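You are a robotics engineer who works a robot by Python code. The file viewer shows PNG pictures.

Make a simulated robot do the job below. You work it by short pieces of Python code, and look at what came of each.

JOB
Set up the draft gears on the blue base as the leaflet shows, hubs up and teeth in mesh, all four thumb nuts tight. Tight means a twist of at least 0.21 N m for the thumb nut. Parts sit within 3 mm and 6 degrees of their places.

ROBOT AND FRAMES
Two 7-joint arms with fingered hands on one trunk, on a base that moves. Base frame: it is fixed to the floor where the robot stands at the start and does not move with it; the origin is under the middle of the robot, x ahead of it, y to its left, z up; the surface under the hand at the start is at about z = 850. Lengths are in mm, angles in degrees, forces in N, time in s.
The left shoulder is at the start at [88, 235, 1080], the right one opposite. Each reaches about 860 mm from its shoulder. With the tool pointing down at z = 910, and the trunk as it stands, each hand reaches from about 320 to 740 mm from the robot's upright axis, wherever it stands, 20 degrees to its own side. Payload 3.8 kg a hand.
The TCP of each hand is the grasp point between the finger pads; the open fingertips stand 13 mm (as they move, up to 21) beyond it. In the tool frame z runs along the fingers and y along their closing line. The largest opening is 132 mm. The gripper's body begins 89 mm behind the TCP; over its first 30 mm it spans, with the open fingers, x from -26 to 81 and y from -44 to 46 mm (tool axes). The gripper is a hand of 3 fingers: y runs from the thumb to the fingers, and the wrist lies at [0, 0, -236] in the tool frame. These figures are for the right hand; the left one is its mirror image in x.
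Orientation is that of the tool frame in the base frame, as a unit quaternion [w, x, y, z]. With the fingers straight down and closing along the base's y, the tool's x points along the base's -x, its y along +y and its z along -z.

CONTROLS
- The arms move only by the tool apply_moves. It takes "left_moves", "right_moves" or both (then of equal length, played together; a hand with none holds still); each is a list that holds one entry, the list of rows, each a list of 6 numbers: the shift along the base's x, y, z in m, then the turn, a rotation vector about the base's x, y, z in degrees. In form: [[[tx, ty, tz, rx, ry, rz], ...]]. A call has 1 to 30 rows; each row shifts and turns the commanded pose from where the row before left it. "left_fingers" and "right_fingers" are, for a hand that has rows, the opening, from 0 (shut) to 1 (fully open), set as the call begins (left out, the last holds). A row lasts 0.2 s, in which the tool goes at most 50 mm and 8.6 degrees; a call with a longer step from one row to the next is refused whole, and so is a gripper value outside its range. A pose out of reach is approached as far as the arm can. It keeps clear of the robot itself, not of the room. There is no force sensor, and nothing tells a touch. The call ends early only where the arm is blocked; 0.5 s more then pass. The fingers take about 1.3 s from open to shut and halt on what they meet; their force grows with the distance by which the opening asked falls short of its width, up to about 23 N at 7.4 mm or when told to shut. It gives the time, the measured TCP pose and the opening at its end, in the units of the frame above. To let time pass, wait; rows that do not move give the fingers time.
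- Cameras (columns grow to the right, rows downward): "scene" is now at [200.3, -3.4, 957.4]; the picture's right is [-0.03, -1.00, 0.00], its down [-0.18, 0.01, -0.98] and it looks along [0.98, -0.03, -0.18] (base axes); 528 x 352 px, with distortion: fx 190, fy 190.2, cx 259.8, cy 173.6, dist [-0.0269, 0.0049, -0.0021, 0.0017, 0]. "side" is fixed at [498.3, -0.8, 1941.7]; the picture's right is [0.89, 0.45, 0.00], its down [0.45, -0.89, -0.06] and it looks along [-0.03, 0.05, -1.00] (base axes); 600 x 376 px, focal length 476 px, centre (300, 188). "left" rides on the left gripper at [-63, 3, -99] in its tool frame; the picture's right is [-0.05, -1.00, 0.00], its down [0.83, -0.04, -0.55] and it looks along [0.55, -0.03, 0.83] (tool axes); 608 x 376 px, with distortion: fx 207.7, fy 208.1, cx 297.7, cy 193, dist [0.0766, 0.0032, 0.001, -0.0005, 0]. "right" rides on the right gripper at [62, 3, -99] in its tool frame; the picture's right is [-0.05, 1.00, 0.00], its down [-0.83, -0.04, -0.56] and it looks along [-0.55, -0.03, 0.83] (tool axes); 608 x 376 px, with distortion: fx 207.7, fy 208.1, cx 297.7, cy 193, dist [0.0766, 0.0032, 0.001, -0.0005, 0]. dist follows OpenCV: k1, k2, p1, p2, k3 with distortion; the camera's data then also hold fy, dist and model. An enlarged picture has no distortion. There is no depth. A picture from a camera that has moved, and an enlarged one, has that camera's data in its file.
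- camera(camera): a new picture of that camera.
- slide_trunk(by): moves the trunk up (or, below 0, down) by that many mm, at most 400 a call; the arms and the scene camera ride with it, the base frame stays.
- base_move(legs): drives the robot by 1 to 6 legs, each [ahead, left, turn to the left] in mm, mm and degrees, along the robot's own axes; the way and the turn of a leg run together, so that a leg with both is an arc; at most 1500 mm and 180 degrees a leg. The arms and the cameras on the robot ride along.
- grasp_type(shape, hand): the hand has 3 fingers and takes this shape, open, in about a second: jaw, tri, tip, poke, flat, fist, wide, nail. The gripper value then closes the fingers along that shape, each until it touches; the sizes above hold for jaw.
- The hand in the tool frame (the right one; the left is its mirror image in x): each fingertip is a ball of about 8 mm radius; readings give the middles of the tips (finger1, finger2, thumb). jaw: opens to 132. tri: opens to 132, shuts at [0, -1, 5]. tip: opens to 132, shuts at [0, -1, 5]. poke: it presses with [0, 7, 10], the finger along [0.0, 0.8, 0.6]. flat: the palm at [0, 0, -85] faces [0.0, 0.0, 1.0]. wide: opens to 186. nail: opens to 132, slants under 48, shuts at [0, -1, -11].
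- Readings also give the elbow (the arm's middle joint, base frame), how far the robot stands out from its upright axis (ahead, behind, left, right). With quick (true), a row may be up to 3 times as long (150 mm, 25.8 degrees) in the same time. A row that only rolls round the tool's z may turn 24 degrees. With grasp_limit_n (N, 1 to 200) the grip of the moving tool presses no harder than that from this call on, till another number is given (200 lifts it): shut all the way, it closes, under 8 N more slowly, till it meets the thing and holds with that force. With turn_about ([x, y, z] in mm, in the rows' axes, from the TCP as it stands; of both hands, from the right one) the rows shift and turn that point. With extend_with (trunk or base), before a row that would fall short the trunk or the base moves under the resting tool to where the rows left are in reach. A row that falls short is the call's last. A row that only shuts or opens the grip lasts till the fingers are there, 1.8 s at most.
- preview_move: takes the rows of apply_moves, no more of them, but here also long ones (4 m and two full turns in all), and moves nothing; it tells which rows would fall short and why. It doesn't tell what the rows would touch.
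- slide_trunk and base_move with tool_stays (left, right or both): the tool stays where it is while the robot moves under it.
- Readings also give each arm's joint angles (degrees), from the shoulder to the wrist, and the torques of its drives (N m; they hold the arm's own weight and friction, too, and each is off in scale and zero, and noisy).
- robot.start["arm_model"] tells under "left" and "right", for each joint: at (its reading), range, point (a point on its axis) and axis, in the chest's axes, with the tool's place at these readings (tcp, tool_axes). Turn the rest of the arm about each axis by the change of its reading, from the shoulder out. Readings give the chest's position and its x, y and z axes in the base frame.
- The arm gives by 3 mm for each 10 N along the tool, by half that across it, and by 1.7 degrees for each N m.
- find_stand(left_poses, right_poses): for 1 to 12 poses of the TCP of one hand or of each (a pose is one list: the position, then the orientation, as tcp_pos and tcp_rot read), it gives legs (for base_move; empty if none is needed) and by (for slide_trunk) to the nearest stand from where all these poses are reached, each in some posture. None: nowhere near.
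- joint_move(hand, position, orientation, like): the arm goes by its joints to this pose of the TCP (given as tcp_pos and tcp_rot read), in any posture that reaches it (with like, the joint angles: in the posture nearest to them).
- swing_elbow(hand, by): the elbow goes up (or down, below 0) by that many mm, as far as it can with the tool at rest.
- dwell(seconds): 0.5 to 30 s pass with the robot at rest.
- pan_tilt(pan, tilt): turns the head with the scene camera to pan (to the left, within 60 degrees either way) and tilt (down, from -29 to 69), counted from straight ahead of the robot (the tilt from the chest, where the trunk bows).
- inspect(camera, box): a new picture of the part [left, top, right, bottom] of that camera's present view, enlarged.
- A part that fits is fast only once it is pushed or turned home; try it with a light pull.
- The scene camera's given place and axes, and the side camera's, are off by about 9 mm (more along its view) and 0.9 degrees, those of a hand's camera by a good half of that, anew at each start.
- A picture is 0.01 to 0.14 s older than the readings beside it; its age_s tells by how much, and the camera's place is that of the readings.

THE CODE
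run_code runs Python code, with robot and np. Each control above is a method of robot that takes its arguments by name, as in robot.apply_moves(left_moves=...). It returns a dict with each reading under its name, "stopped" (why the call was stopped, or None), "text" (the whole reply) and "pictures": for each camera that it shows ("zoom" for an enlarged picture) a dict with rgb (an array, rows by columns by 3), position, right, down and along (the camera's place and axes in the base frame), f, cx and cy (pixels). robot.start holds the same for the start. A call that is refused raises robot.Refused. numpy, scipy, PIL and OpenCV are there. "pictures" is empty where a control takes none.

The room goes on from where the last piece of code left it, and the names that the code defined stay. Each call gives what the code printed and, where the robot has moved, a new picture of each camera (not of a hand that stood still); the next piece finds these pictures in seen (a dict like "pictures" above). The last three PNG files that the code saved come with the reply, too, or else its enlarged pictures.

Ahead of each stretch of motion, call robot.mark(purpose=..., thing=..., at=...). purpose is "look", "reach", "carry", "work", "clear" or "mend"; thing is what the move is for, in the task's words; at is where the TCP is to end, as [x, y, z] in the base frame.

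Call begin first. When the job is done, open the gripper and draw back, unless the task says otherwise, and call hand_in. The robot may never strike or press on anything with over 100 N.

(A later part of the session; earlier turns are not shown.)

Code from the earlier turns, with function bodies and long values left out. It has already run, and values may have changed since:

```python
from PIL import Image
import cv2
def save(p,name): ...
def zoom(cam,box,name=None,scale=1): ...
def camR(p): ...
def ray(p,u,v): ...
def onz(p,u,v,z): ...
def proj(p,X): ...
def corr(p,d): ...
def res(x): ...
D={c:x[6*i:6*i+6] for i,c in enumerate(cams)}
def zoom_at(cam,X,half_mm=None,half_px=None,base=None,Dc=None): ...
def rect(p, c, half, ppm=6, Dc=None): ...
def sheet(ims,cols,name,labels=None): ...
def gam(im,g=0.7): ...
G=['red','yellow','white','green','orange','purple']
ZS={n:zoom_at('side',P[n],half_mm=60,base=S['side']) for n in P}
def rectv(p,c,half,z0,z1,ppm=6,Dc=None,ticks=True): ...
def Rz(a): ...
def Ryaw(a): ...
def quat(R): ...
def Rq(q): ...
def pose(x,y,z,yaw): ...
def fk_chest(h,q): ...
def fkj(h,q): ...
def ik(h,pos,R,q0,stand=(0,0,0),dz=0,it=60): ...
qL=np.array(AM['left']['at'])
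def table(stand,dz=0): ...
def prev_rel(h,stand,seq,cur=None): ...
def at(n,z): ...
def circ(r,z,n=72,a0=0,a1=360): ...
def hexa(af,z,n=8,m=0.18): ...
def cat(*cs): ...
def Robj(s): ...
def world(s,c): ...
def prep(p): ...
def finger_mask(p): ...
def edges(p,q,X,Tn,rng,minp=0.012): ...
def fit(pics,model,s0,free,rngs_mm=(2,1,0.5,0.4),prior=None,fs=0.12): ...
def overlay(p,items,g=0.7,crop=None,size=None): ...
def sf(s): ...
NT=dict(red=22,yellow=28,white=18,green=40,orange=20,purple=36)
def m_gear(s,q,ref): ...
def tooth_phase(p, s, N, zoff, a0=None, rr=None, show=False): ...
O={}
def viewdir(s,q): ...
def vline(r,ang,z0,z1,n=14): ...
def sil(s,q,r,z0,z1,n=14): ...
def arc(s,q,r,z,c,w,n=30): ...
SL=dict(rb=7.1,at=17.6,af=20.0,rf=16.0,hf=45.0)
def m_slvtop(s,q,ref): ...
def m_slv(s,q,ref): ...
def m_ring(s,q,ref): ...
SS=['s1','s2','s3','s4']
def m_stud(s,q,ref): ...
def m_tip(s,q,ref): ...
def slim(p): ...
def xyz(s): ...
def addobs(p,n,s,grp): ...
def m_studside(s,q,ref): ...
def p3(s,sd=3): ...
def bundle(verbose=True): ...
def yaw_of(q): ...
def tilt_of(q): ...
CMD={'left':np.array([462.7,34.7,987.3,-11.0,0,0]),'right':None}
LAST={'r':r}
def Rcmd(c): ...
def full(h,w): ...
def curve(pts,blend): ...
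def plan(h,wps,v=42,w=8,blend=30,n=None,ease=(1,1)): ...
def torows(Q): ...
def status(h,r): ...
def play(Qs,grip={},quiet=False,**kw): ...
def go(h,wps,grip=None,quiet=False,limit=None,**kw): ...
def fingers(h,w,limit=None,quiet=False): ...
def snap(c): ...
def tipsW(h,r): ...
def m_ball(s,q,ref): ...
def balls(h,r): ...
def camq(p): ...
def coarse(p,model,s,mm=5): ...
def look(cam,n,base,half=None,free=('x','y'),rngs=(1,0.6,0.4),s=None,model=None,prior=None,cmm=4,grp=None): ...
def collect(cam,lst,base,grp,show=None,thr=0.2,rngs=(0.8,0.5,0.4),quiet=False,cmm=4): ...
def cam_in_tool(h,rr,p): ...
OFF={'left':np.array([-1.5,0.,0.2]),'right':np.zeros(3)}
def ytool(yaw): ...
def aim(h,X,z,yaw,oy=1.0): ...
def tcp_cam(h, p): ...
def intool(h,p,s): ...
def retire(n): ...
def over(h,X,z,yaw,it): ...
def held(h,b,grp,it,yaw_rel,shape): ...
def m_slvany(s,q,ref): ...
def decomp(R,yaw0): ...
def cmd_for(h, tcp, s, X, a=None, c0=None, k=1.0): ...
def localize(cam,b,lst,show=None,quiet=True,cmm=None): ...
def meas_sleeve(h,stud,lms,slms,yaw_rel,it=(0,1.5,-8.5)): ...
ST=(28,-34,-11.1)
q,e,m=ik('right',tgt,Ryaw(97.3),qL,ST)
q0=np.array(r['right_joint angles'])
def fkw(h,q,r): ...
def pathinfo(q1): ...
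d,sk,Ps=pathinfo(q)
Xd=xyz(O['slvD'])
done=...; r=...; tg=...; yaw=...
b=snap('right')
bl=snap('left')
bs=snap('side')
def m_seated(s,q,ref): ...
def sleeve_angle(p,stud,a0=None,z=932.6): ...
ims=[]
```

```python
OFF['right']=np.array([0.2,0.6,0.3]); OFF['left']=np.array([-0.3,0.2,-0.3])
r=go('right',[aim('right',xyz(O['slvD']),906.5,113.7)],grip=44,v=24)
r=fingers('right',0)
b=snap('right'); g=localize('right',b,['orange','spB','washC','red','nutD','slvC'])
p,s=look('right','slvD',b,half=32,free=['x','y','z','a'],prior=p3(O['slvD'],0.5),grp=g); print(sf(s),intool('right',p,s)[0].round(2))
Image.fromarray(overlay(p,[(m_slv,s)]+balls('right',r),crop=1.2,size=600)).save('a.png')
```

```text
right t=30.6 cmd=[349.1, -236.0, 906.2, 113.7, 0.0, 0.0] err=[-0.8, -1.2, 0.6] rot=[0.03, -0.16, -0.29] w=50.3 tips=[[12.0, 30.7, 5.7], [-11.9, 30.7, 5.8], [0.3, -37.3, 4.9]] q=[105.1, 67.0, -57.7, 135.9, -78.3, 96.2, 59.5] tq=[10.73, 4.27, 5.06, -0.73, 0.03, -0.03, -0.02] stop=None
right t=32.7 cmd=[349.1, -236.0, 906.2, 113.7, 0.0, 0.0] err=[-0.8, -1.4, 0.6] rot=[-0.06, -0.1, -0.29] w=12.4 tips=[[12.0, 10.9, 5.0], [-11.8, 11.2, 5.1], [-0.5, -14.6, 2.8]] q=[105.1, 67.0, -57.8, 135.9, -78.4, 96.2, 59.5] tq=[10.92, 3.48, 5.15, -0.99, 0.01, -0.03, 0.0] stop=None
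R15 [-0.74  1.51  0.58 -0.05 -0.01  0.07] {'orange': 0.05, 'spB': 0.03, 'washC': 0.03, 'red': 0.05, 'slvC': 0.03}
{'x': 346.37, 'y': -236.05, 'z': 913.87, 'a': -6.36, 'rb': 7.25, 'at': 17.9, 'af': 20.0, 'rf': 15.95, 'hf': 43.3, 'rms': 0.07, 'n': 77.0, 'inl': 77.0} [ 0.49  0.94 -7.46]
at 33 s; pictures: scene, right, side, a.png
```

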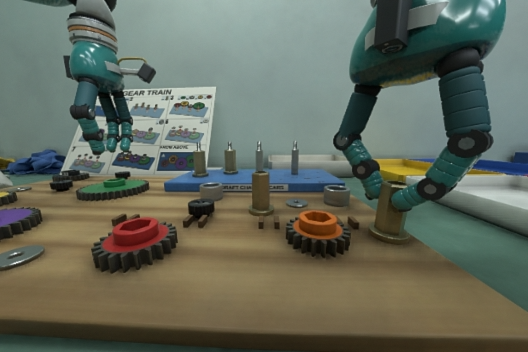

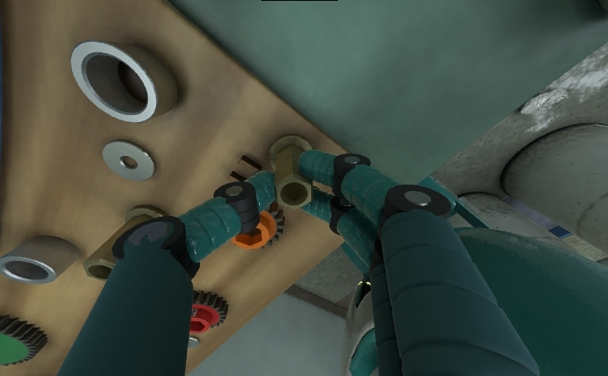

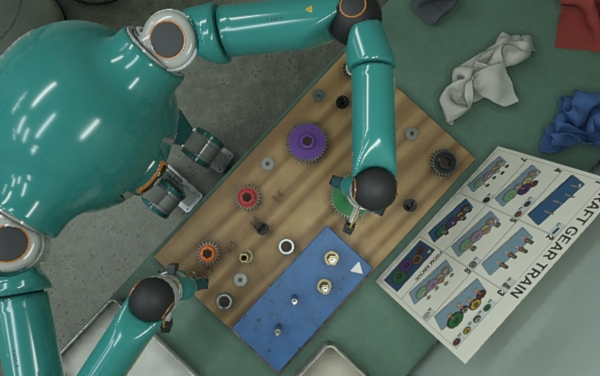

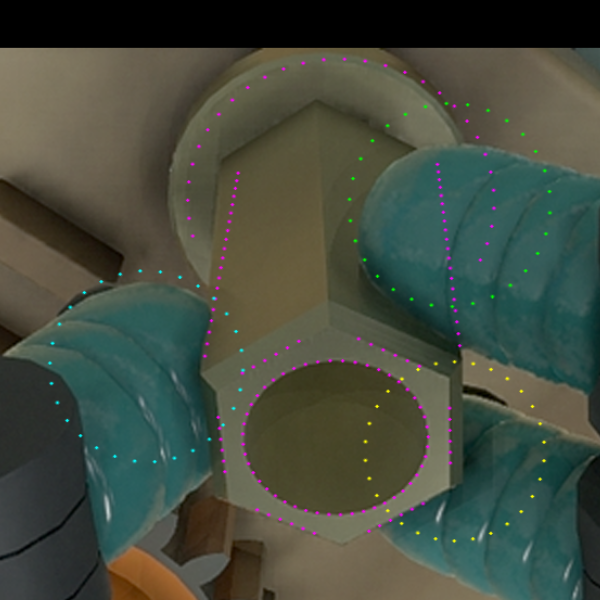

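```python
retire('slvD'); OFF['right']=np.array([-0.5,0.2,0.4])
robot.mark(purpose='carry',thing='sleeve',at=[573,-241,925])
def tilt_tool(yaw,deg):
    # hand tilt that sets upright a part whose foot hangs toward the thumb by deg
    v=Ryaw(yaw)@np.array([-deg,0,0]); return [v[0],v[1]]
print(tilt_tool(-90,3))
c=CMD['right']; T1=over('right',xyz(O['s4']),997,90,(0.3,1.5))+tilt_tool(90,2.5)
r=go('right',[[c[0],c[1],1003,c[3]],T1],blend=55)
s,tcp=meas_sleeve('right','s4',['s1','s2','s3','spA','nutD','red','slvC','spB','washC','orange'],['slvC','red','orange','s2','s3','s4'],-120,it=(0.3,1.5,-7.5))
```

```text
[np.float64(6.661338147750939e-16), np.float64(-3.0)]
right t=34.9 cmd=[575.1, -241.0, 996.6, 90.0, 0.0, 2.5] err=[-1.5, -1.0, 1.3] rot=[0.25, 0.17, 0.16] w=12.0 tips=[[12.0, 10.9, 5.0], [-11.8, 11.2, 5.1], [-0.5, -14.6, 2.8]] q=[124.6, 47.2, -70.3, 71.7, -78.2, 104.8, 43.1] tq=[16.91, 4.78, 5.79, -0.58, -0.06, -0.06, 0.03] stop=None
R16 [0.54 1.02 0.98 0.02 0.02 0.07] {'s1': 0.02, 's2': 0.06, 's3': 0.07, 'spA': 0.16, 'spB': 0.03, 'washC': 0.01, 'orange': 0.02}
C17 [ 0.06  0.14  0.05 -0.02  0.   -0.04] {'slvC': 0.04, 'red': 0.03, 'orange': 0.03, 's2': 0.23, 's3': 0.07, 's4': 0.07}
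{'rb': 7.25, 'at': 17.9, 'af': 20.0, 'rf': 15.95, 'hf': 43.3, 'x': 573.17, 'y': -240.82, 'z': 1005.65, 'a': -30.01, 'tx': -0.58, 'ty': -0.72, 'rms': 0.08, 'n': 186.0, 'inl': 180.0}
bottom-stud [ 0.7  -0.22  7.51] in tool [ 0.42  1.2  -7.51] tcp-cmd [-1.09  0.62  1.48]
at 35 s; pictures: scene, right, side, a.png
```

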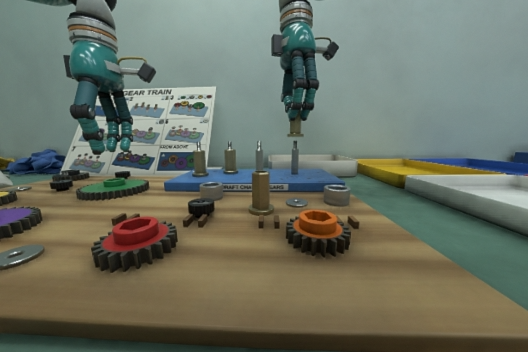

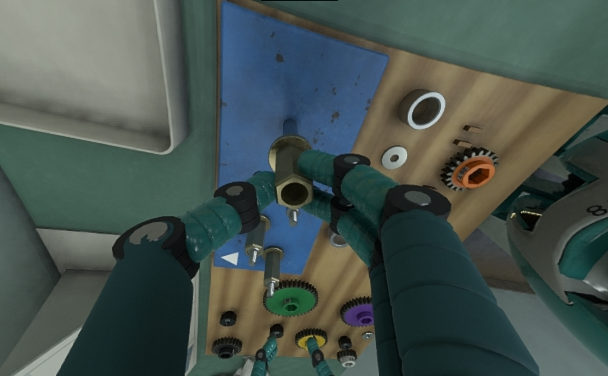

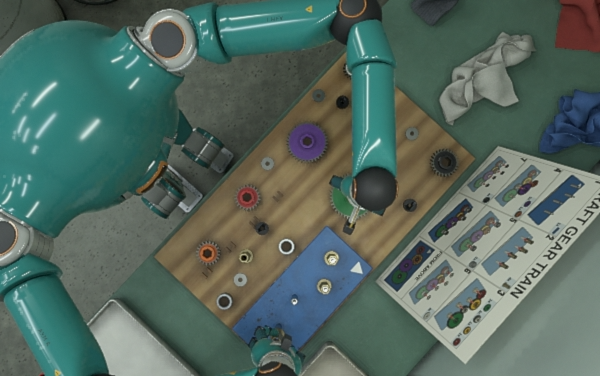

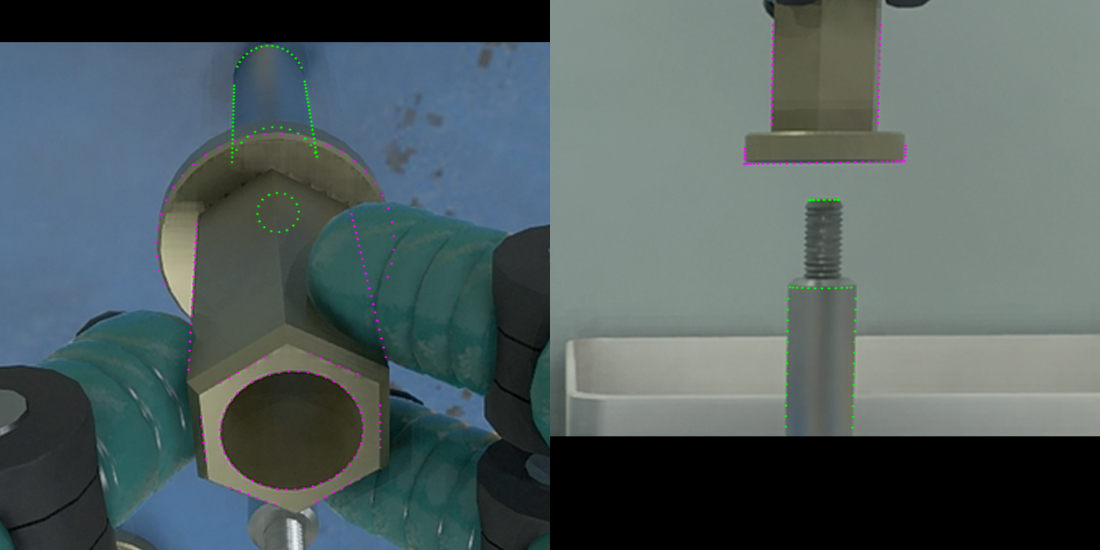

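```python
def settle_tcp(h,tcp,k=0.5):
    # shift of the hand to expect once it moves slowly again
    return k*(CMD[h][:3]+OFF[h]-tcp)
def way(h,tcp,s,X,zs,a=None,k=0.5):
    d=settle_tcp(h,tcp,k); out=[]
    for i,z in enumerate(zs):
        c=cmd_for(h,tcp,s,[X[0],X[1],z],a=(a[i] if hasattr(a,'__len__') else a)); c[:3]-=d; out.append(c)
    return out
def zerr(h,r): return r[h+'_tcp_pos'][2]-CMD[h][2]-OFF[h][2]
def seat_sleeve(h,stud,s,tcp):
    X=xyz(O[stud]); ZT=X[2]; W=way(h,tcp,s,X,[ZT+47,ZT+27,ZT-17.3])
    r=go(h,W[:2],v=11,blend=3)
    if zerr(h,r)>1.8: raise RuntimeError('held up')
    r=go(h,W[2:],v=16)
    bs=snap('scene'); ps=zoom_at('scene',[X[0],X[1],915],half_px=30,base=bs); se=dict(s,x=X[0],y=X[1],z=ZT-17,tx=0,ty=0)
    Image.fromarray(overlay(ps,[(m_slvany,se),(m_stud,O[stud])],crop=1.4,size=450)).save('a.png')
    return r
r=seat_sleeve('right','s4',s,tcp)
```

```text
right t=36.3 cmd=[574.6, -241.0, 967.6, 90.0, 0.6, 3.2] err=[-0.7, -1.1, -0.0] rot=[-0.34, -0.06, 0.16] w=12.0 tips=[[12.0, 10.9, 5.0], [-11.8, 11.2, 5.1], [-0.5, -14.6, 2.8]] q=[121.7, 47.4, -70.9, 73.6, -79.3, 102.2, 43.6] tq=[16.97, 4.86, 5.99, -0.43, -0.1, -0.18, 0.05] stop=None
right t=37.5 cmd=[574.6, -241.0, 923.3, 90.0, 0.6, 3.2] err=[0.4, 0.1, 0.5] rot=[-0.34, -0.06, 0.16] w=12.3 tips=[[12.0, 10.9, 5.0], [-11.8, 11.2, 5.1], [-0.5, -14.6, 2.8]] q=[117.6, 47.4, -72.0, 76.3, -81.6, 98.1, 44.5] tq=[17.31, 4.72, 5.95, -1.06, -0.47, -0.38, -0.02] stop=None
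at 38 s; pictures: scene, right, side, a.png
```

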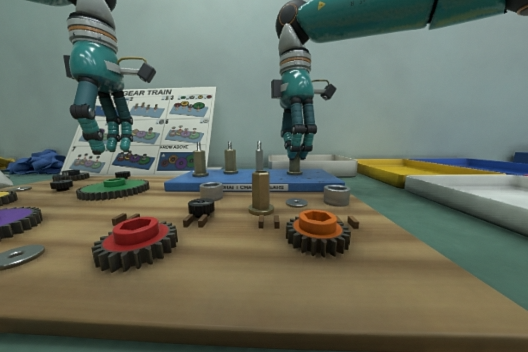

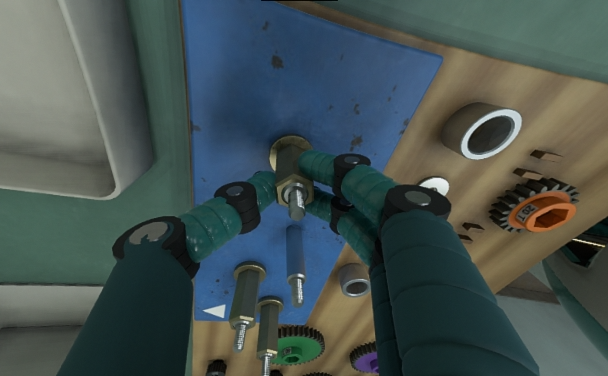

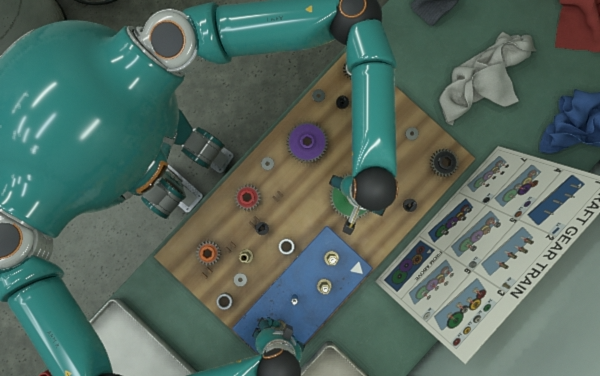

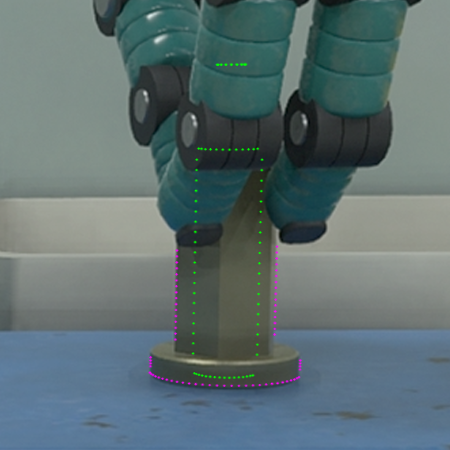

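```python
bundle(False); print(D['right'].round(2),xyz(O['s3']).round(1))
robot.mark(purpose='clear',thing='sleeve',at=[574,-241,980])
r=fingers('right',44,quiet=True)
robot.mark(purpose='reach',thing='sleeve',at=[438,-138,907])
c=CMD['right']; g=aim('right',xyz(O['slvC']),906.5,97.3)
r=go('right',[[c[0],c[1],985,c[3],c[4],c[5]],[g[0],g[1],970,g[3]],g],blend=[14,30])
r=fingers('right',0)
assert 9<r['right_width']<20
retire('slvC')
robot.mark(purpose='carry',thing='sleeve',at=[575,-168,925])
c=CMD['right']; T1=over('right',xyz(O['s3']),996,90,(0.4,1.4))+tilt_tool(90,3)
r=go('right',[[c[0],c[1],1003,c[3]],T1],blend=55)
s,tcp=meas_sleeve('right','s3',['s1','s2','spA','nutD','red','spB','washC','orange','purple','green'],['red','orange','s2','s3','s4','spB'],-120,it=(0.3,1.5,-7.5))
```

```text
[ 2.28  0.94  2.15  0.14  0.45 -0.38] [ 575.7 -168.7  949. ]
right t=41.1 cmd=[439.7, -138.4, 906.1, 97.3, 0.0, 0.0] err=[-1.3, 0.3, -1.1] rot=[-0.16, -0.01, -0.08] w=45.0 tips=[[11.6, 29.7, 4.5], [-12.1, 29.9, 4.8], [-0.2, -30.5, 4.2]] q=[118.4, 46.9, -72.5, 111.2, -81.1, 91.4, 72.5] tq=[13.92, 3.33, 5.81, -0.66, 0.0, -0.07, -0.02] stop=None
right t=43.0 cmd=[439.7, -138.4, 906.1, 97.3, 0.0, 0.0] err=[-1.3, 0.2, -0.9] rot=[-0.24, -0.1, 0.16] w=13.7 tips=[[12.4, 15.4, 5.1], [-11.5, 12.8, 5.2], [0.6, -14.8, 3.6]] q=[118.4, 46.9, -72.5, 111.1, -81.0, 91.4, 72.4] tq=[13.88, 3.49, 6.01, -0.84, -0.08, -0.05, -0.01] stop=None
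right t=45.0 cmd=[577.6, -168.5, 995.6, 90.0, 0.0, 3.0] err=[0.7, 1.5, -1.8] rot=[0.24, 0.16, -0.09] w=13.6 tips=[[13.0, 14.8, 5.1], [-11.2, 12.0, 4.3], [0.0, -13.3, 2.4]] q=[126.9, 37.1, -71.1, 65.7, -77.9, 104.0, 47.9] tq=[18.5, 5.08, 5.51, -0.46, 0.0, -0.03, 0.03] stop=None
R18 [-0.73  0.18 -0.21  0.01  0.08 -0.01] {'s1': 0.05, 'washC': 0.02, 'orange': 0.01, 'purple': 0.03, 'green': 0.04}
C19 [ 0.07  0.07 -0.01  0.02 -0.01 -0.04] {'red': 0.04, 'orange': 0.07, 's2': 0.18, 's3': 0.1, 'spB': 0.06}
{'rb': 7.25, 'at': 17.9, 'af': 20.0, 'rf': 15.95, 'hf': 43.3, 'x': 576.11, 'y': -168.74, 'z': 1004.34, 'a': -29.96, 'tx': -0.75, 'ty': 0.42, 'rms': 0.07, 'n': 186.0, 'inl': 156.0}
bottom-stud [ 0.09 -0.66  6.32] in tool [ 0.64  3.25 -9.8 ] tcp-cmd [ 1.21  0.43 -1.24]
at 45 s; pictures: scene, right, side, a.png
```

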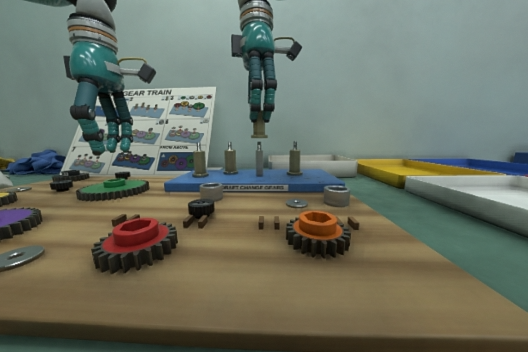

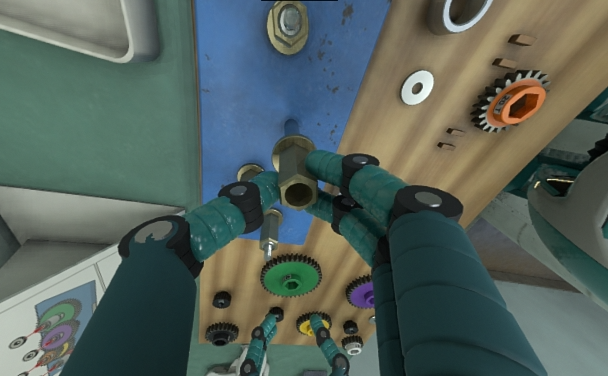

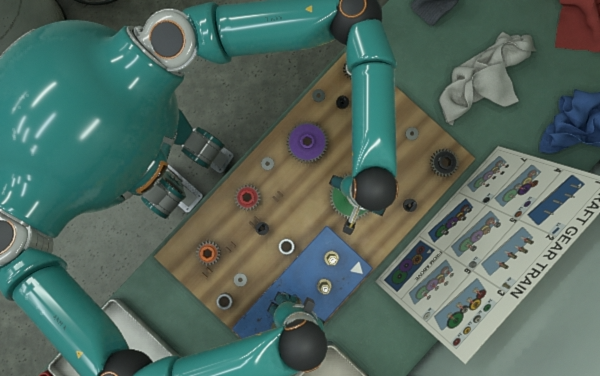

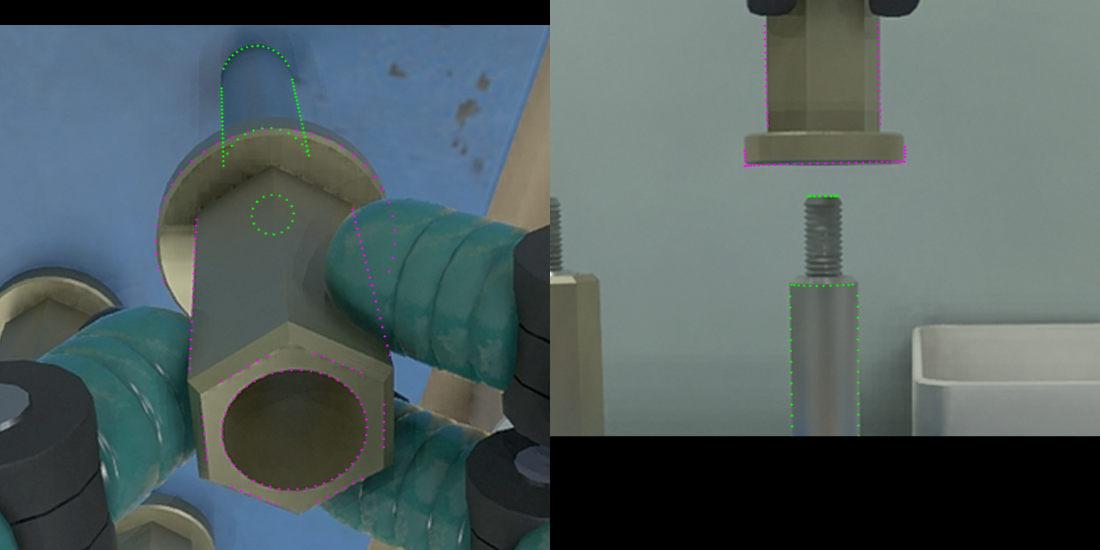

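```python
r=seat_sleeve('right','s3',s,tcp)
```

```text
right t=46.3 cmd=[578.0, -168.3, 966.5, 90.0, 0.7, 2.6] err=[1.2, -0.2, 0.3] rot=[-0.19, 0.25, -0.18] w=13.6 tips=[[13.0, 14.8, 5.1], [-11.2, 12.0, 4.3], [0.0, -13.3, 2.4]] q=[124.0, 38.0, -71.6, 69.2, -79.2, 100.9, 49.2] tq=[17.7, 5.07, 5.74, -0.47, 0.07, 0.01, 0.0] stop=None
right t=47.6 cmd=[578.0, -168.3, 922.2, 90.0, 0.7, 2.6] err=[0.2, -0.0, -0.1] rot=[-0.19, 0.25, -0.18] w=13.6 tips=[[13.0, 14.8, 5.1], [-11.2, 12.0, 4.3], [0.0, -13.3, 2.4]] q=[120.0, 38.1, -72.9, 72.1, -81.4, 96.9, 50.2] tq=[16.76, 5.55, 5.05, -0.49, -0.22, 0.55, 0.0] stop=None
at 48 s; pictures: scene, right, side, a.png
```

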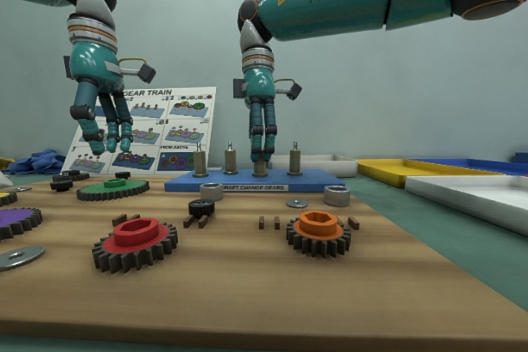

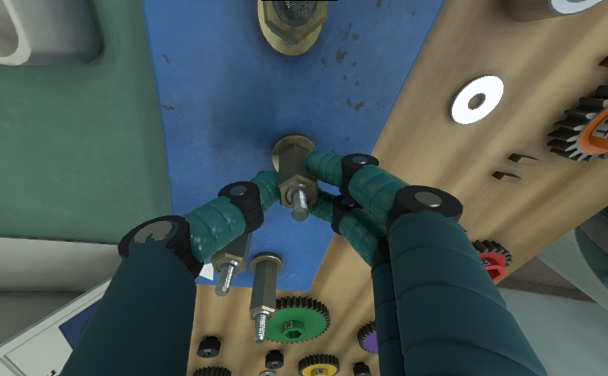

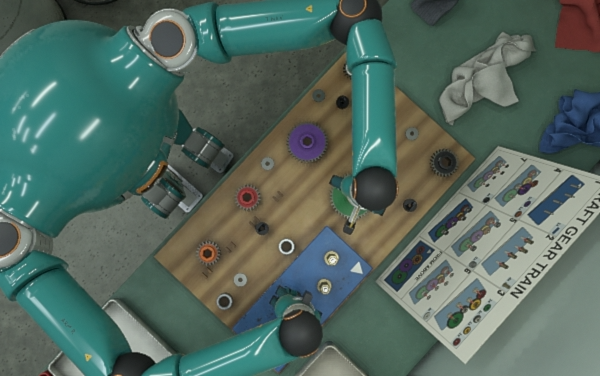

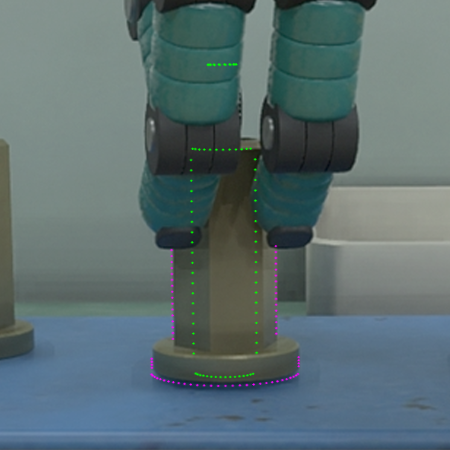

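```python
robot.mark(purpose='clear',thing='sleeve',at=[375,-285,975])
r=fingers('right',46,quiet=True)
c=CMD['right']
r=go('right',[[c[0],c[1],990,c[3],c[4],c[5]],[375,-285,975,90]],blend=14)
bs=snap('side'); ims=[]; SA={}
ZT=O['s1']['z']
for st_ in SS:
    p=zoom_at('side',xyz(O[st_]),half_mm=30,base=bs); s=sleeve_angle(p,st_,z=ZT-17); SA[st_]=s['a']%60; print(st_,sf(s),(xyz(s)-xyz(O[st_])).round(2)); ims.append(overlay(p,[(m_seated,s)],crop=2.2,size=300))
sheet(ims,4,'a.png')
# gear shape from the close view of the green gear
b=snap('left'); g=localize('left',b,['green','yellow','washB','nutB','nutA','washA','white'])
def m_gear2(s,q,ref):
    d=viewdir(ref,q); bb=np.degrees(np.arctan2(d[1],d[0]))
    return cat(hexa(s['af'],0),circ(s['rd'],-s['hh']),circ(s['rh'],-s['hh'],30,bb-70,bb+70))
p=zoom_at('left',xyz(O['green']),half_mm=60,base=b); p['grp']=g
s=fit([p],m_gear2,dict(O['green'],rh=16),['x','y','z','a','af','hh','rh'],(1,0.6,0.4)); print(sf(s),sf(O['green']))
Image.fromarray(overlay(p,[(m_gear2,s)],crop=1.2,size=750)).save('b.png')
bsc=snap('scene'); gs=localize('scene',bsc,['red','orange','s1','s2','s3','s4','spB'])
p=zoom_at('scene',xyz(O['orange'])-[0,0,10],half_mm=35,base=bsc); p['grp']=gs
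def m_gside(s,q,ref):
    d=viewdir(ref,q); bb=np.degrees(np.arctan2(d[1],d[0]))
    return cat(hexa(s['af'],0),circ(s['rd'],-s['hh'],40,bb-110,bb+110),circ(s['rh'],-s['hh'],30,bb-70,bb+70),vline(s['rh'],bb+84,-8,-2,6),vline(s['rh'],bb-84,-8,-2,6),circ(27.5,-21,40,bb-80,bb+80),circ(27.5,-10,40,bb-80,bb+80))
Image.fromarray(overlay(p,[(m_gside,dict(O['orange'],rh=16))],crop=1.1,size=800)).save('c.png')
```

```text
right t=51.0 cmd=[375.0, -285.0, 975.0, 90.0, 0.0, 0.0] err=[-1.4, 1.6, -1.4] rot=[-0.08, -0.08, -0.16] w=46.5 tips=[[11.6, 30.7, 4.5], [-12.5, 30.5, 5.0], [0.4, -31.9, 4.2]] q=[116.5, 77.5, -62.3, 127.3, -68.4, 97.0, 68.4] tq=[10.4, 2.2, 5.0, -1.96, 0.12, 0.08, -0.04] stop=None
s1 {'rb': 7.25, 'at': 17.9, 'af': 20.0, 'rf': 15.95, 'hf': 43.3, 'x': 609.12, 'y': -55.01, 'z': 932.04, 'a': 21.34, 'rms': 0.03, 'n': 50.0, 'inl': 49.0} [ -0.13   0.33 -17.  ]
s2 {'rb': 7.25, 'at': 17.9, 'af': 20.0, 'rf': 15.95, 'hf': 43.3, 'x': 622.49, 'y': -116.53, 'z': 932.04, 'a': 28.06, 'rms': 0.03, 'n': 50.0, 'inl': 50.0} [  0.08  -0.05 -16.98]
s3 {'rb': 7.25, 'at': 17.9, 'af': 20.0, 'rf': 15.95, 'hf': 43.3, 'x': 575.43, 'y': -168.88, 'z': 932.04, 'a': 33.49, 'rms': 0.05, 'n': 50.0, 'inl': 50.0} [ -0.23  -0.16 -16.98]
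s4 {'rb': 7.25, 'at': 17.9, 'af': 20.0, 'rf': 15.95, 'hf': 43.3, 'x': 573.49, 'y': -241.27, 'z': 932.04, 'a': 30.44, 'rms': 0.03, 'n': 50.0, 'inl': 49.0} [  0.26   0.05 -16.99]
L20 [-0.15 -0.55 -0.5  -0.04  0.04  0.04] {'green': 0.03, 'yellow': 0.06, 'washB': 0.01, 'nutB': 0.05, 'nutA': 0.03, 'washA': 0.06, 'white': 0.03}
{'x': 590.49, 'y': 90.23, 'z': 885.98, 'a': 0.72, 'af': 20.6, 'rd': 45.62, 'hh': 9.67, 'rms': 0.05, 'n': 140.0, 'inl': 131.0, 'rh': 16.01} {'x': 590.52, 'y': 90.18, 'z': 886.2, 'a': 0.33, 'af': 20.4, 'rd': 45.62, 'hh': 10.0, 'rms': 0.05, 'n': 120.0, 'inl': 120.0}
C21 [-0.06  0.11 -0.    0.04 -0.01 -0.05] {'red': 0.06, 'orange': 0.08, 's2': 0.09, 'spB': 0.1}
at 51 s; pictures: scene, right, side, a.png, b.png, c.png
```

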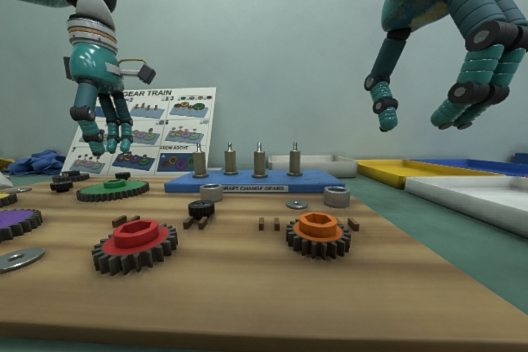

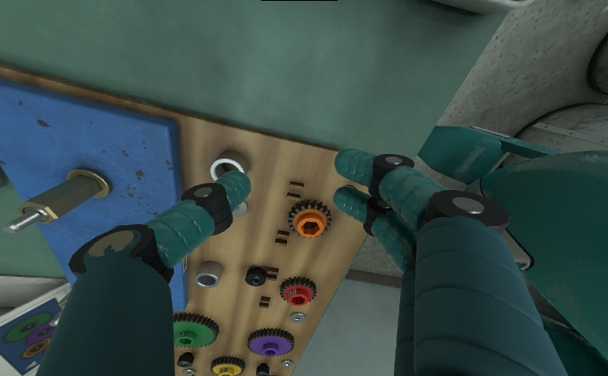

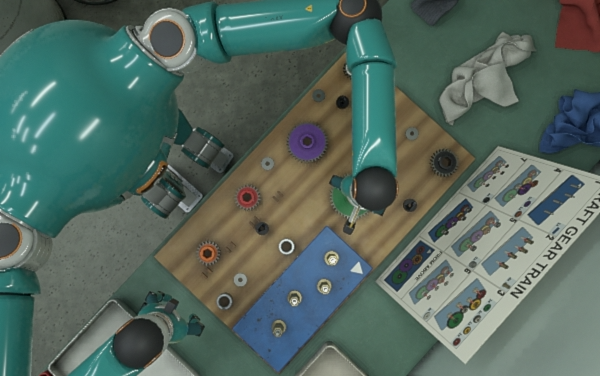

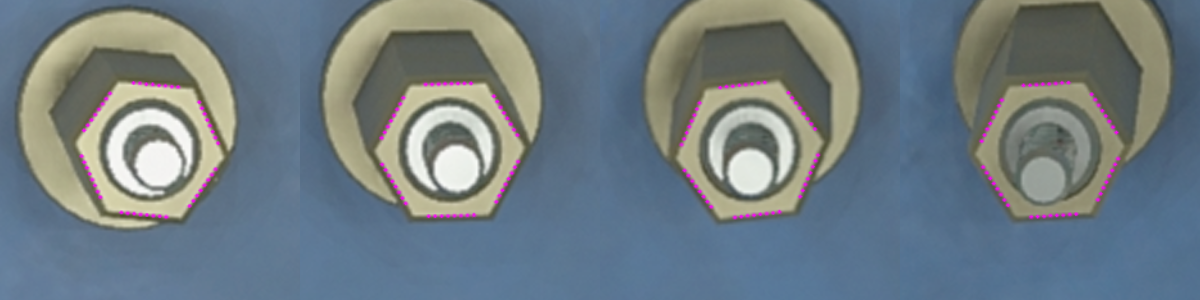

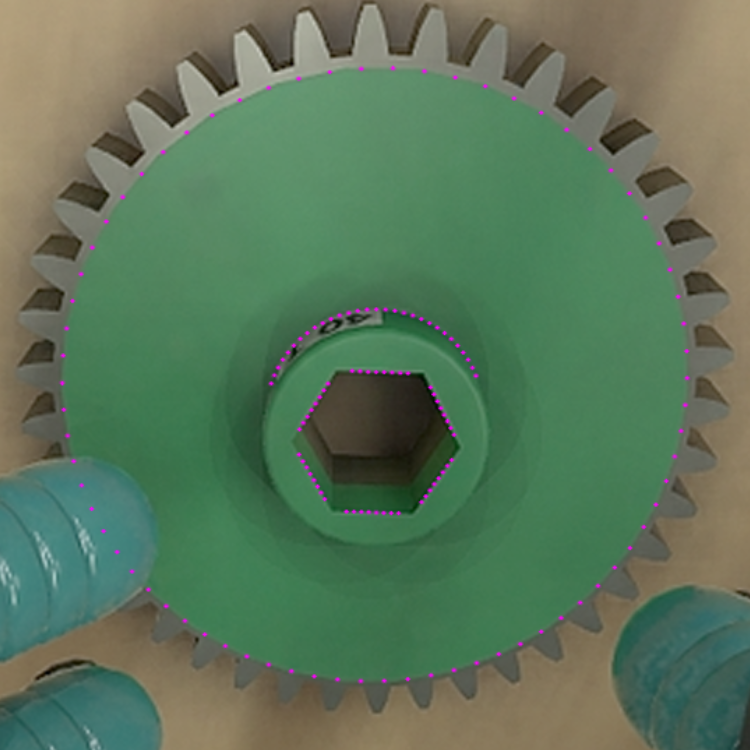

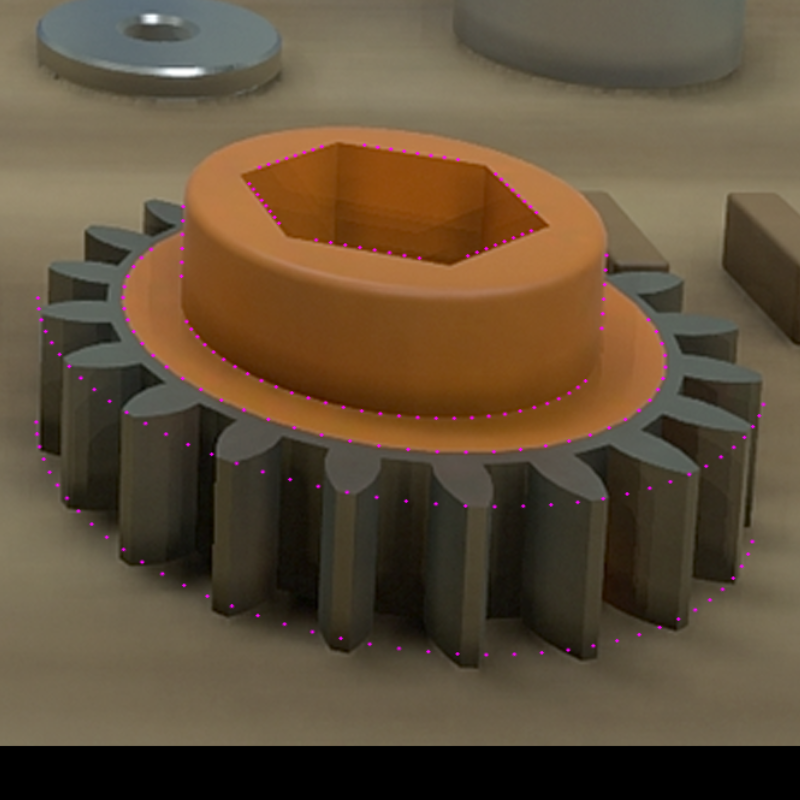

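```python
for n in G: O[n].update(af=20.6,rh=16.0)
TP={n:(tooth_phase(ZS[n],O[n],NT[n],-10)[0]-O[n]['a']) for n in G}; print({n:round(v,2) for n,v in TP.items()})
ZB=O['green']['z']-22
def gap_yaw(n,yaw):
    # nearest hand turn that puts the thumb into a tooth gap
    pt=360/NT[n]; gap=O[n]['a']+TP[n]+pt/2; return yaw+((gap-(yaw-90))+pt/2)%pt-pt/2
y=gap_yaw('green',-90); print(y,ZB)
robot.mark(purpose='reach',thing='green gear',at=[590,90,878])
g=aim('left',xyz(O['green']),ZB+13.8,y,0.4)
r=go('left',[g],grip=121,n=10)
b=snap('left'); gl=localize('left',b,['green','yellow','washB','nutB','nutA','washA','white'])
print((tcp_cam('left',dict(b,grp=gl))[0]-CMD['left'][:3]).round(2), intool('left',dict(b,grp=gl),O['green'])[0].round(2))
bs=snap('scene'); ps=zoom_at('scene',xyz(O['green']),half_px=45,base=bs); Image.fromarray(overlay(ps,balls('left',r))).save('a.png')
```

```text
{'red': np.float64(-7.49), 'yellow': np.float64(-34.03), 'white': np.float64(4.21), 'green': np.float64(3.88), 'orange': np.float64(-49.78), 'purple': np.float64(-0.83)}
-90.28585554670133 864.1992641673324
left t=53.3 cmd=[590.4, 90.0, 878.3, -90.3, 0.0, 0.0] err=[-1.2, -0.4, -0.7] rot=[0.32, -0.0, 0.37] w=120.5 tips=[[-12.3, 68.1, 5.0], [11.8, 68.8, 5.1], [0.2, -69.8, 3.8]] q=[106.3, 71.7, -71.3, 100.6, -84.0, 89.6, -115.5] tq=[12.96, 2.61, 5.79, -0.26, 0.15, -0.18, 0.2] stop=None
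L22 [-0.13  0.12 -0.05 -0.02  0.09  0.02] {'green': 0.02, 'yellow': 0.04, 'nutB': 0.02, 'nutA': 0.01, 'washA': 0.05}
[ 0.41  0.54 -0.58] [-0.33 -0.31 -8.48]
at 53 s; pictures: scene, left, side, a.png
```

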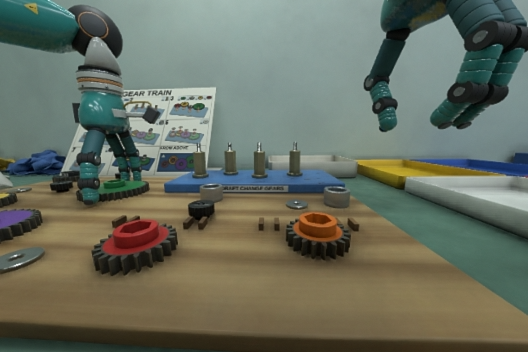

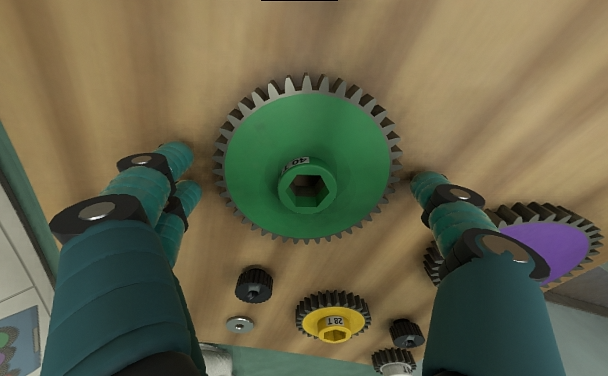

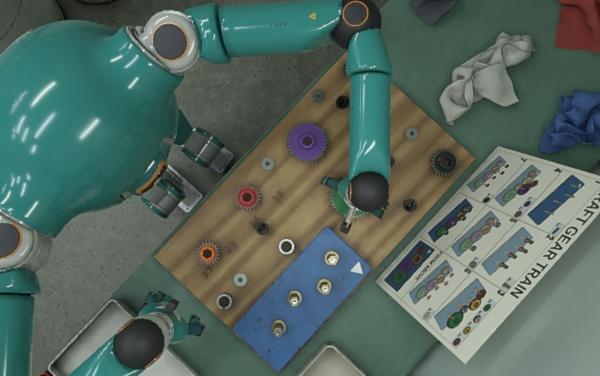

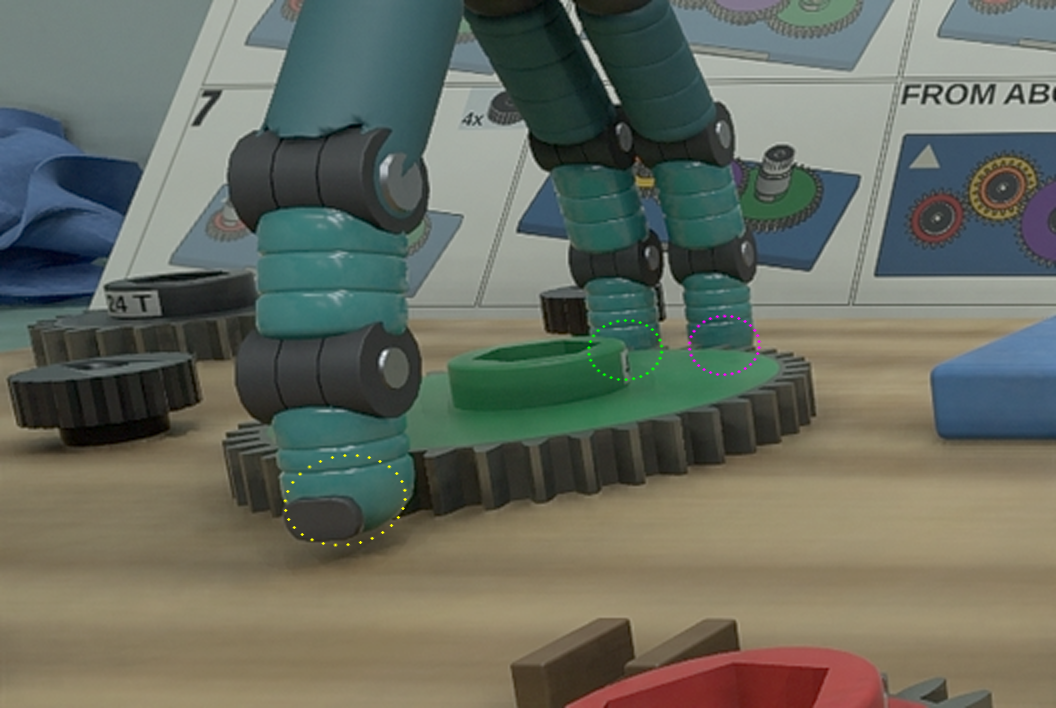

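```python
r=fingers('left',0)
b=snap('left')
def gear_in_hand(h,n,b,grp,s0):
    p=zoom_at(h,xyz(s0)-[0,0,10],half_mm=s0['rd']+10,base=b); p['grp']=grp
    s=coarse(p,m_gear,s0,4); s=fit([p],m_gear,dict(s,tx=s0.get('tx',0.),ty=s0.get('ty',0.)),['x','y','z','a','tx','ty'],(1.5,0.8,0.5,0.3))
    return p,s
gl=localize('left',b,['yellow','washB','nutB','nutA','washA','white'])
p,s=gear_in_hand('left','green',b,gl,O['green']); print(sf(s),intool('left',p,s)[0].round(2))
Image.fromarray(overlay(p,[(m_gear,s)]+balls('left',r),crop=1.1,size=600)).save('a.png')
```

```text
left t=55.1 cmd=[590.4, 90.0, 878.3, -90.3, 0.0, 0.0] err=[2.0, -0.2, 7.4] rot=[-0.08, -0.57, 0.37] w=83.9 tips=[[-11.9, 47.0, 5.8], [12.0, 46.9, 4.6], [-0.1, -48.6, 5.2]] q=[106.8, 72.0, -71.0, 100.6, -83.9, 89.9, -115.7] tq=[5.52, 0.61, 1.13, 1.45, 0.78, -0.12, -0.15] stop=None
L23 [-0.06  0.34  0.03  0.02  0.16 -0.  ] {'yellow': 0.03, 'nutB': 0.02, 'nutA': 0.02, 'washA': 0.05}
{'x': 590.15, 'y': 89.97, 'z': 886.45, 'a': 0.62, 'af': 20.6, 'rd': 45.62, 'hh': 10.0, 'rms': 0.04, 'n': 108.0, 'inl': 106.0, 'rh': 16.0, 'tx': 0.18, 'ty': -0.02} [-0.35 -1.37 -0.82]
at 55 s; pictures: scene, left, side, a.png
```

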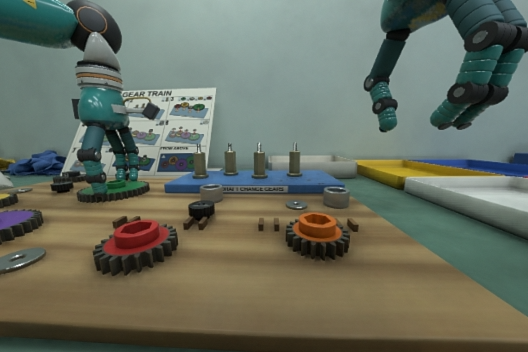

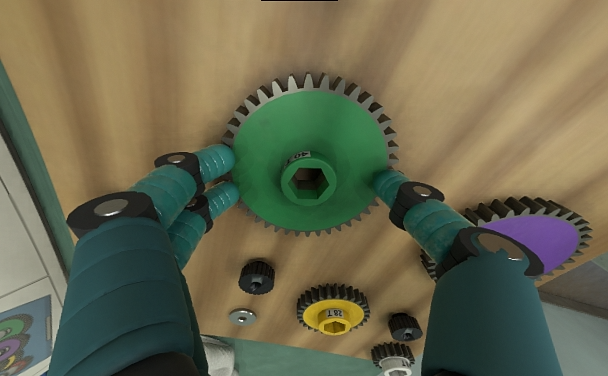

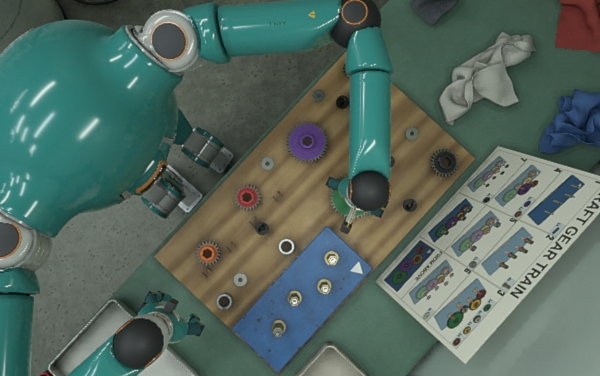

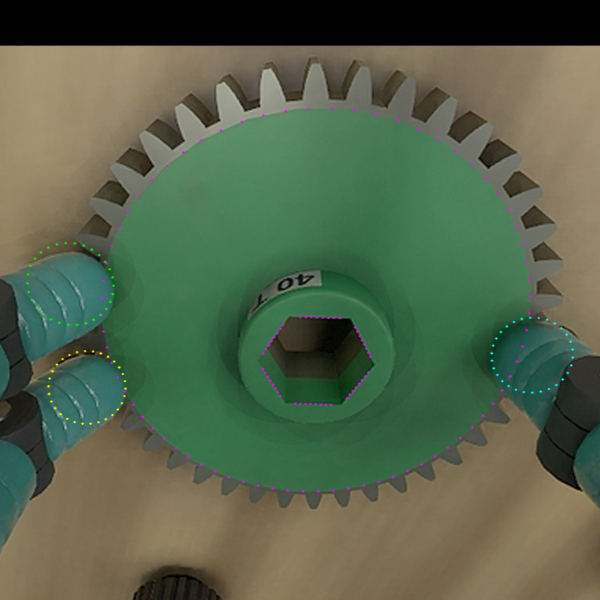

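```python
bs=snap('scene'); gs=localize('scene',bs,['red','orange','s1','s2','s3','s4','spB','spA'])
ps=zoom_at('scene',xyz(O['green'])+[0,0,5],half_px=32,base=bs); ps['grp']=gs; Image.fromarray(overlay(ps,balls('left',r)+[(m_gear,O['green'])])).save('a.png')
ims=[]
for t in tipsW('left',r):
    p=zoom_at('left',t,half_px=40,base=b); p['grp']=gl; ims.append(overlay(p,[(m_ball,dict(x=t[0],y=t[1],z=t[2],r=8))],crop=2.3,size=450))
sheet(ims,3,'b.png'); print(tipsW('left',r).round(1)-[O['green']['x'],O['green']['y'],0])
```

```text
C24 [ 0.05  0.14  0.04  0.03 -0.02 -0.03] {'red': 0.03, 'orange': 0.1, 's2': 0.14, 'spB': 0.14, 'spA': 0.11}
[[ 4.89809277e+01 -1.21768520e+01  8.80400000e+02]
 [ 4.87809277e+01  1.17231480e+01  8.81500000e+02]
 [-4.66190723e+01 -5.76851996e-01  8.80000000e+02]]
at 55 s; pictures: a.png, b.png
```

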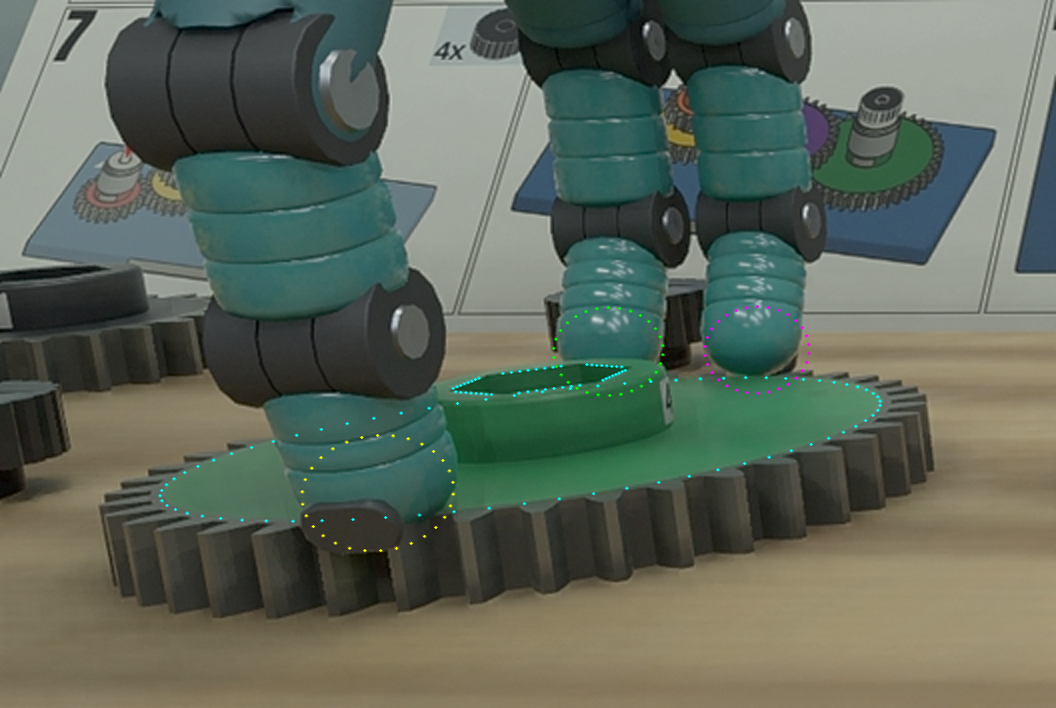

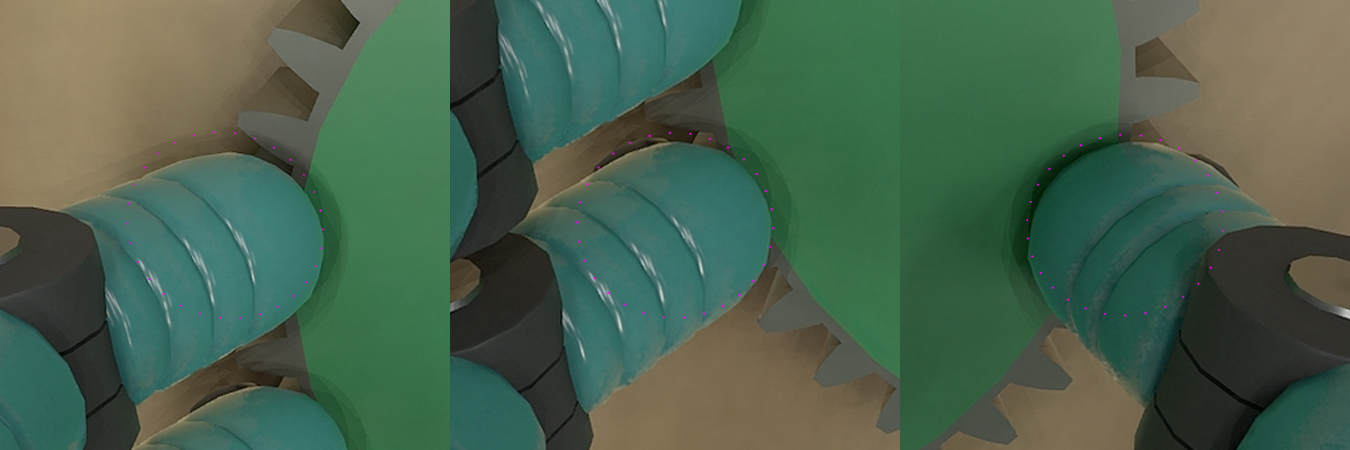

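```python
br=snap('right'); gr_=localize('right',br,['orange','red','nutD','spA','s4','purple','washB','spB'])
tR,RR=tcp_cam('right',dict(br,grp=gr_)); print(tR,r['right_tcp_pos'],r['right_fingertips'])
def plane_view(p,o,ex,ey,hx,y0,y1,ppm=14):
    q=camq(p); n=int(2*hx*ppm); m=int((y1-y0)*ppm); gx=(np.arange(n)+0.5)/ppm-hx; gy=y0+(np.arange(m)+0.5)/ppm
    X=(o+gx[None,:,None]*ex+gy[:,None,None]*ey).reshape(-1,3); uv=proj(q,X).reshape(m,n,2).astype(np.float32)-0.5
    im=gam(cv2.remap(p['rgb'].astype(np.uint8),uv[...,0],uv[...,1],cv2.INTER_CUBIC),0.55)
    for z in range(int(np.ceil(y0/5)*5),int(y1)+1,5):
        v=int((z-y0)*ppm); cv2.line(im,(0,v),(n,v),(255,255,0),1) if z in(0,10) else cv2.line(im,(0,v),(10,v),(255,255,0),1); cv2.putText(im,str(z),(12,v+4),cv2.FONT_HERSHEY_SIMPLEX,0.4,(255,255,0),1)
    for t in range(-int(hx//5*5),int(hx)+1,5):
        u=int((t+hx)*ppm); cv2.line(im,(u,m-1),(u,m-(30 if t==0 else 8)),(255,255,0),1)
    return im
ims=[]
for t in np.array(r['right_fingertips']):
    Xw=tR+RR@t; p=zoom_at('scene',Xw,half_mm=28,base=bs); p['grp']=gs; o=tR+RR@np.array([t[0],t[1],0]); d=o-camq(p)['position']; d[2]=0; d/=np.linalg.norm(d)
    print('view vs closing line',np.degrees(np.arccos(abs(d@RR[:,1]))).round(0))
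    ims.append(plane_view(p,o,np.array([d[1],-d[0],0]),np.array([0,0,-1.]),17,-22,18))
sheet(ims,3,'a.png')
```

```text
R25 [-0.2  -0.2  -0.36 -0.12  0.05 -0.05] {'orange': 0.02, 'red': 0.03, 'nutD': 0.03, 'spA': 0.06, 's4': 0.05, 'purple': 0.04, 'washB': 0.06, 'spB': 0.07}
[ 372.22145515 -283.16223064  974.14714016] [372.9, -283.2, 974.2] [[11.6, 30.7, 4.5], [-12.5, 30.5, 5.0], [0.4, -31.9, 4.2]]
view vs closing line 59.0
view vs closing line 56.0
view vs closing line 47.0
at 55 s; pictures: a.png
```

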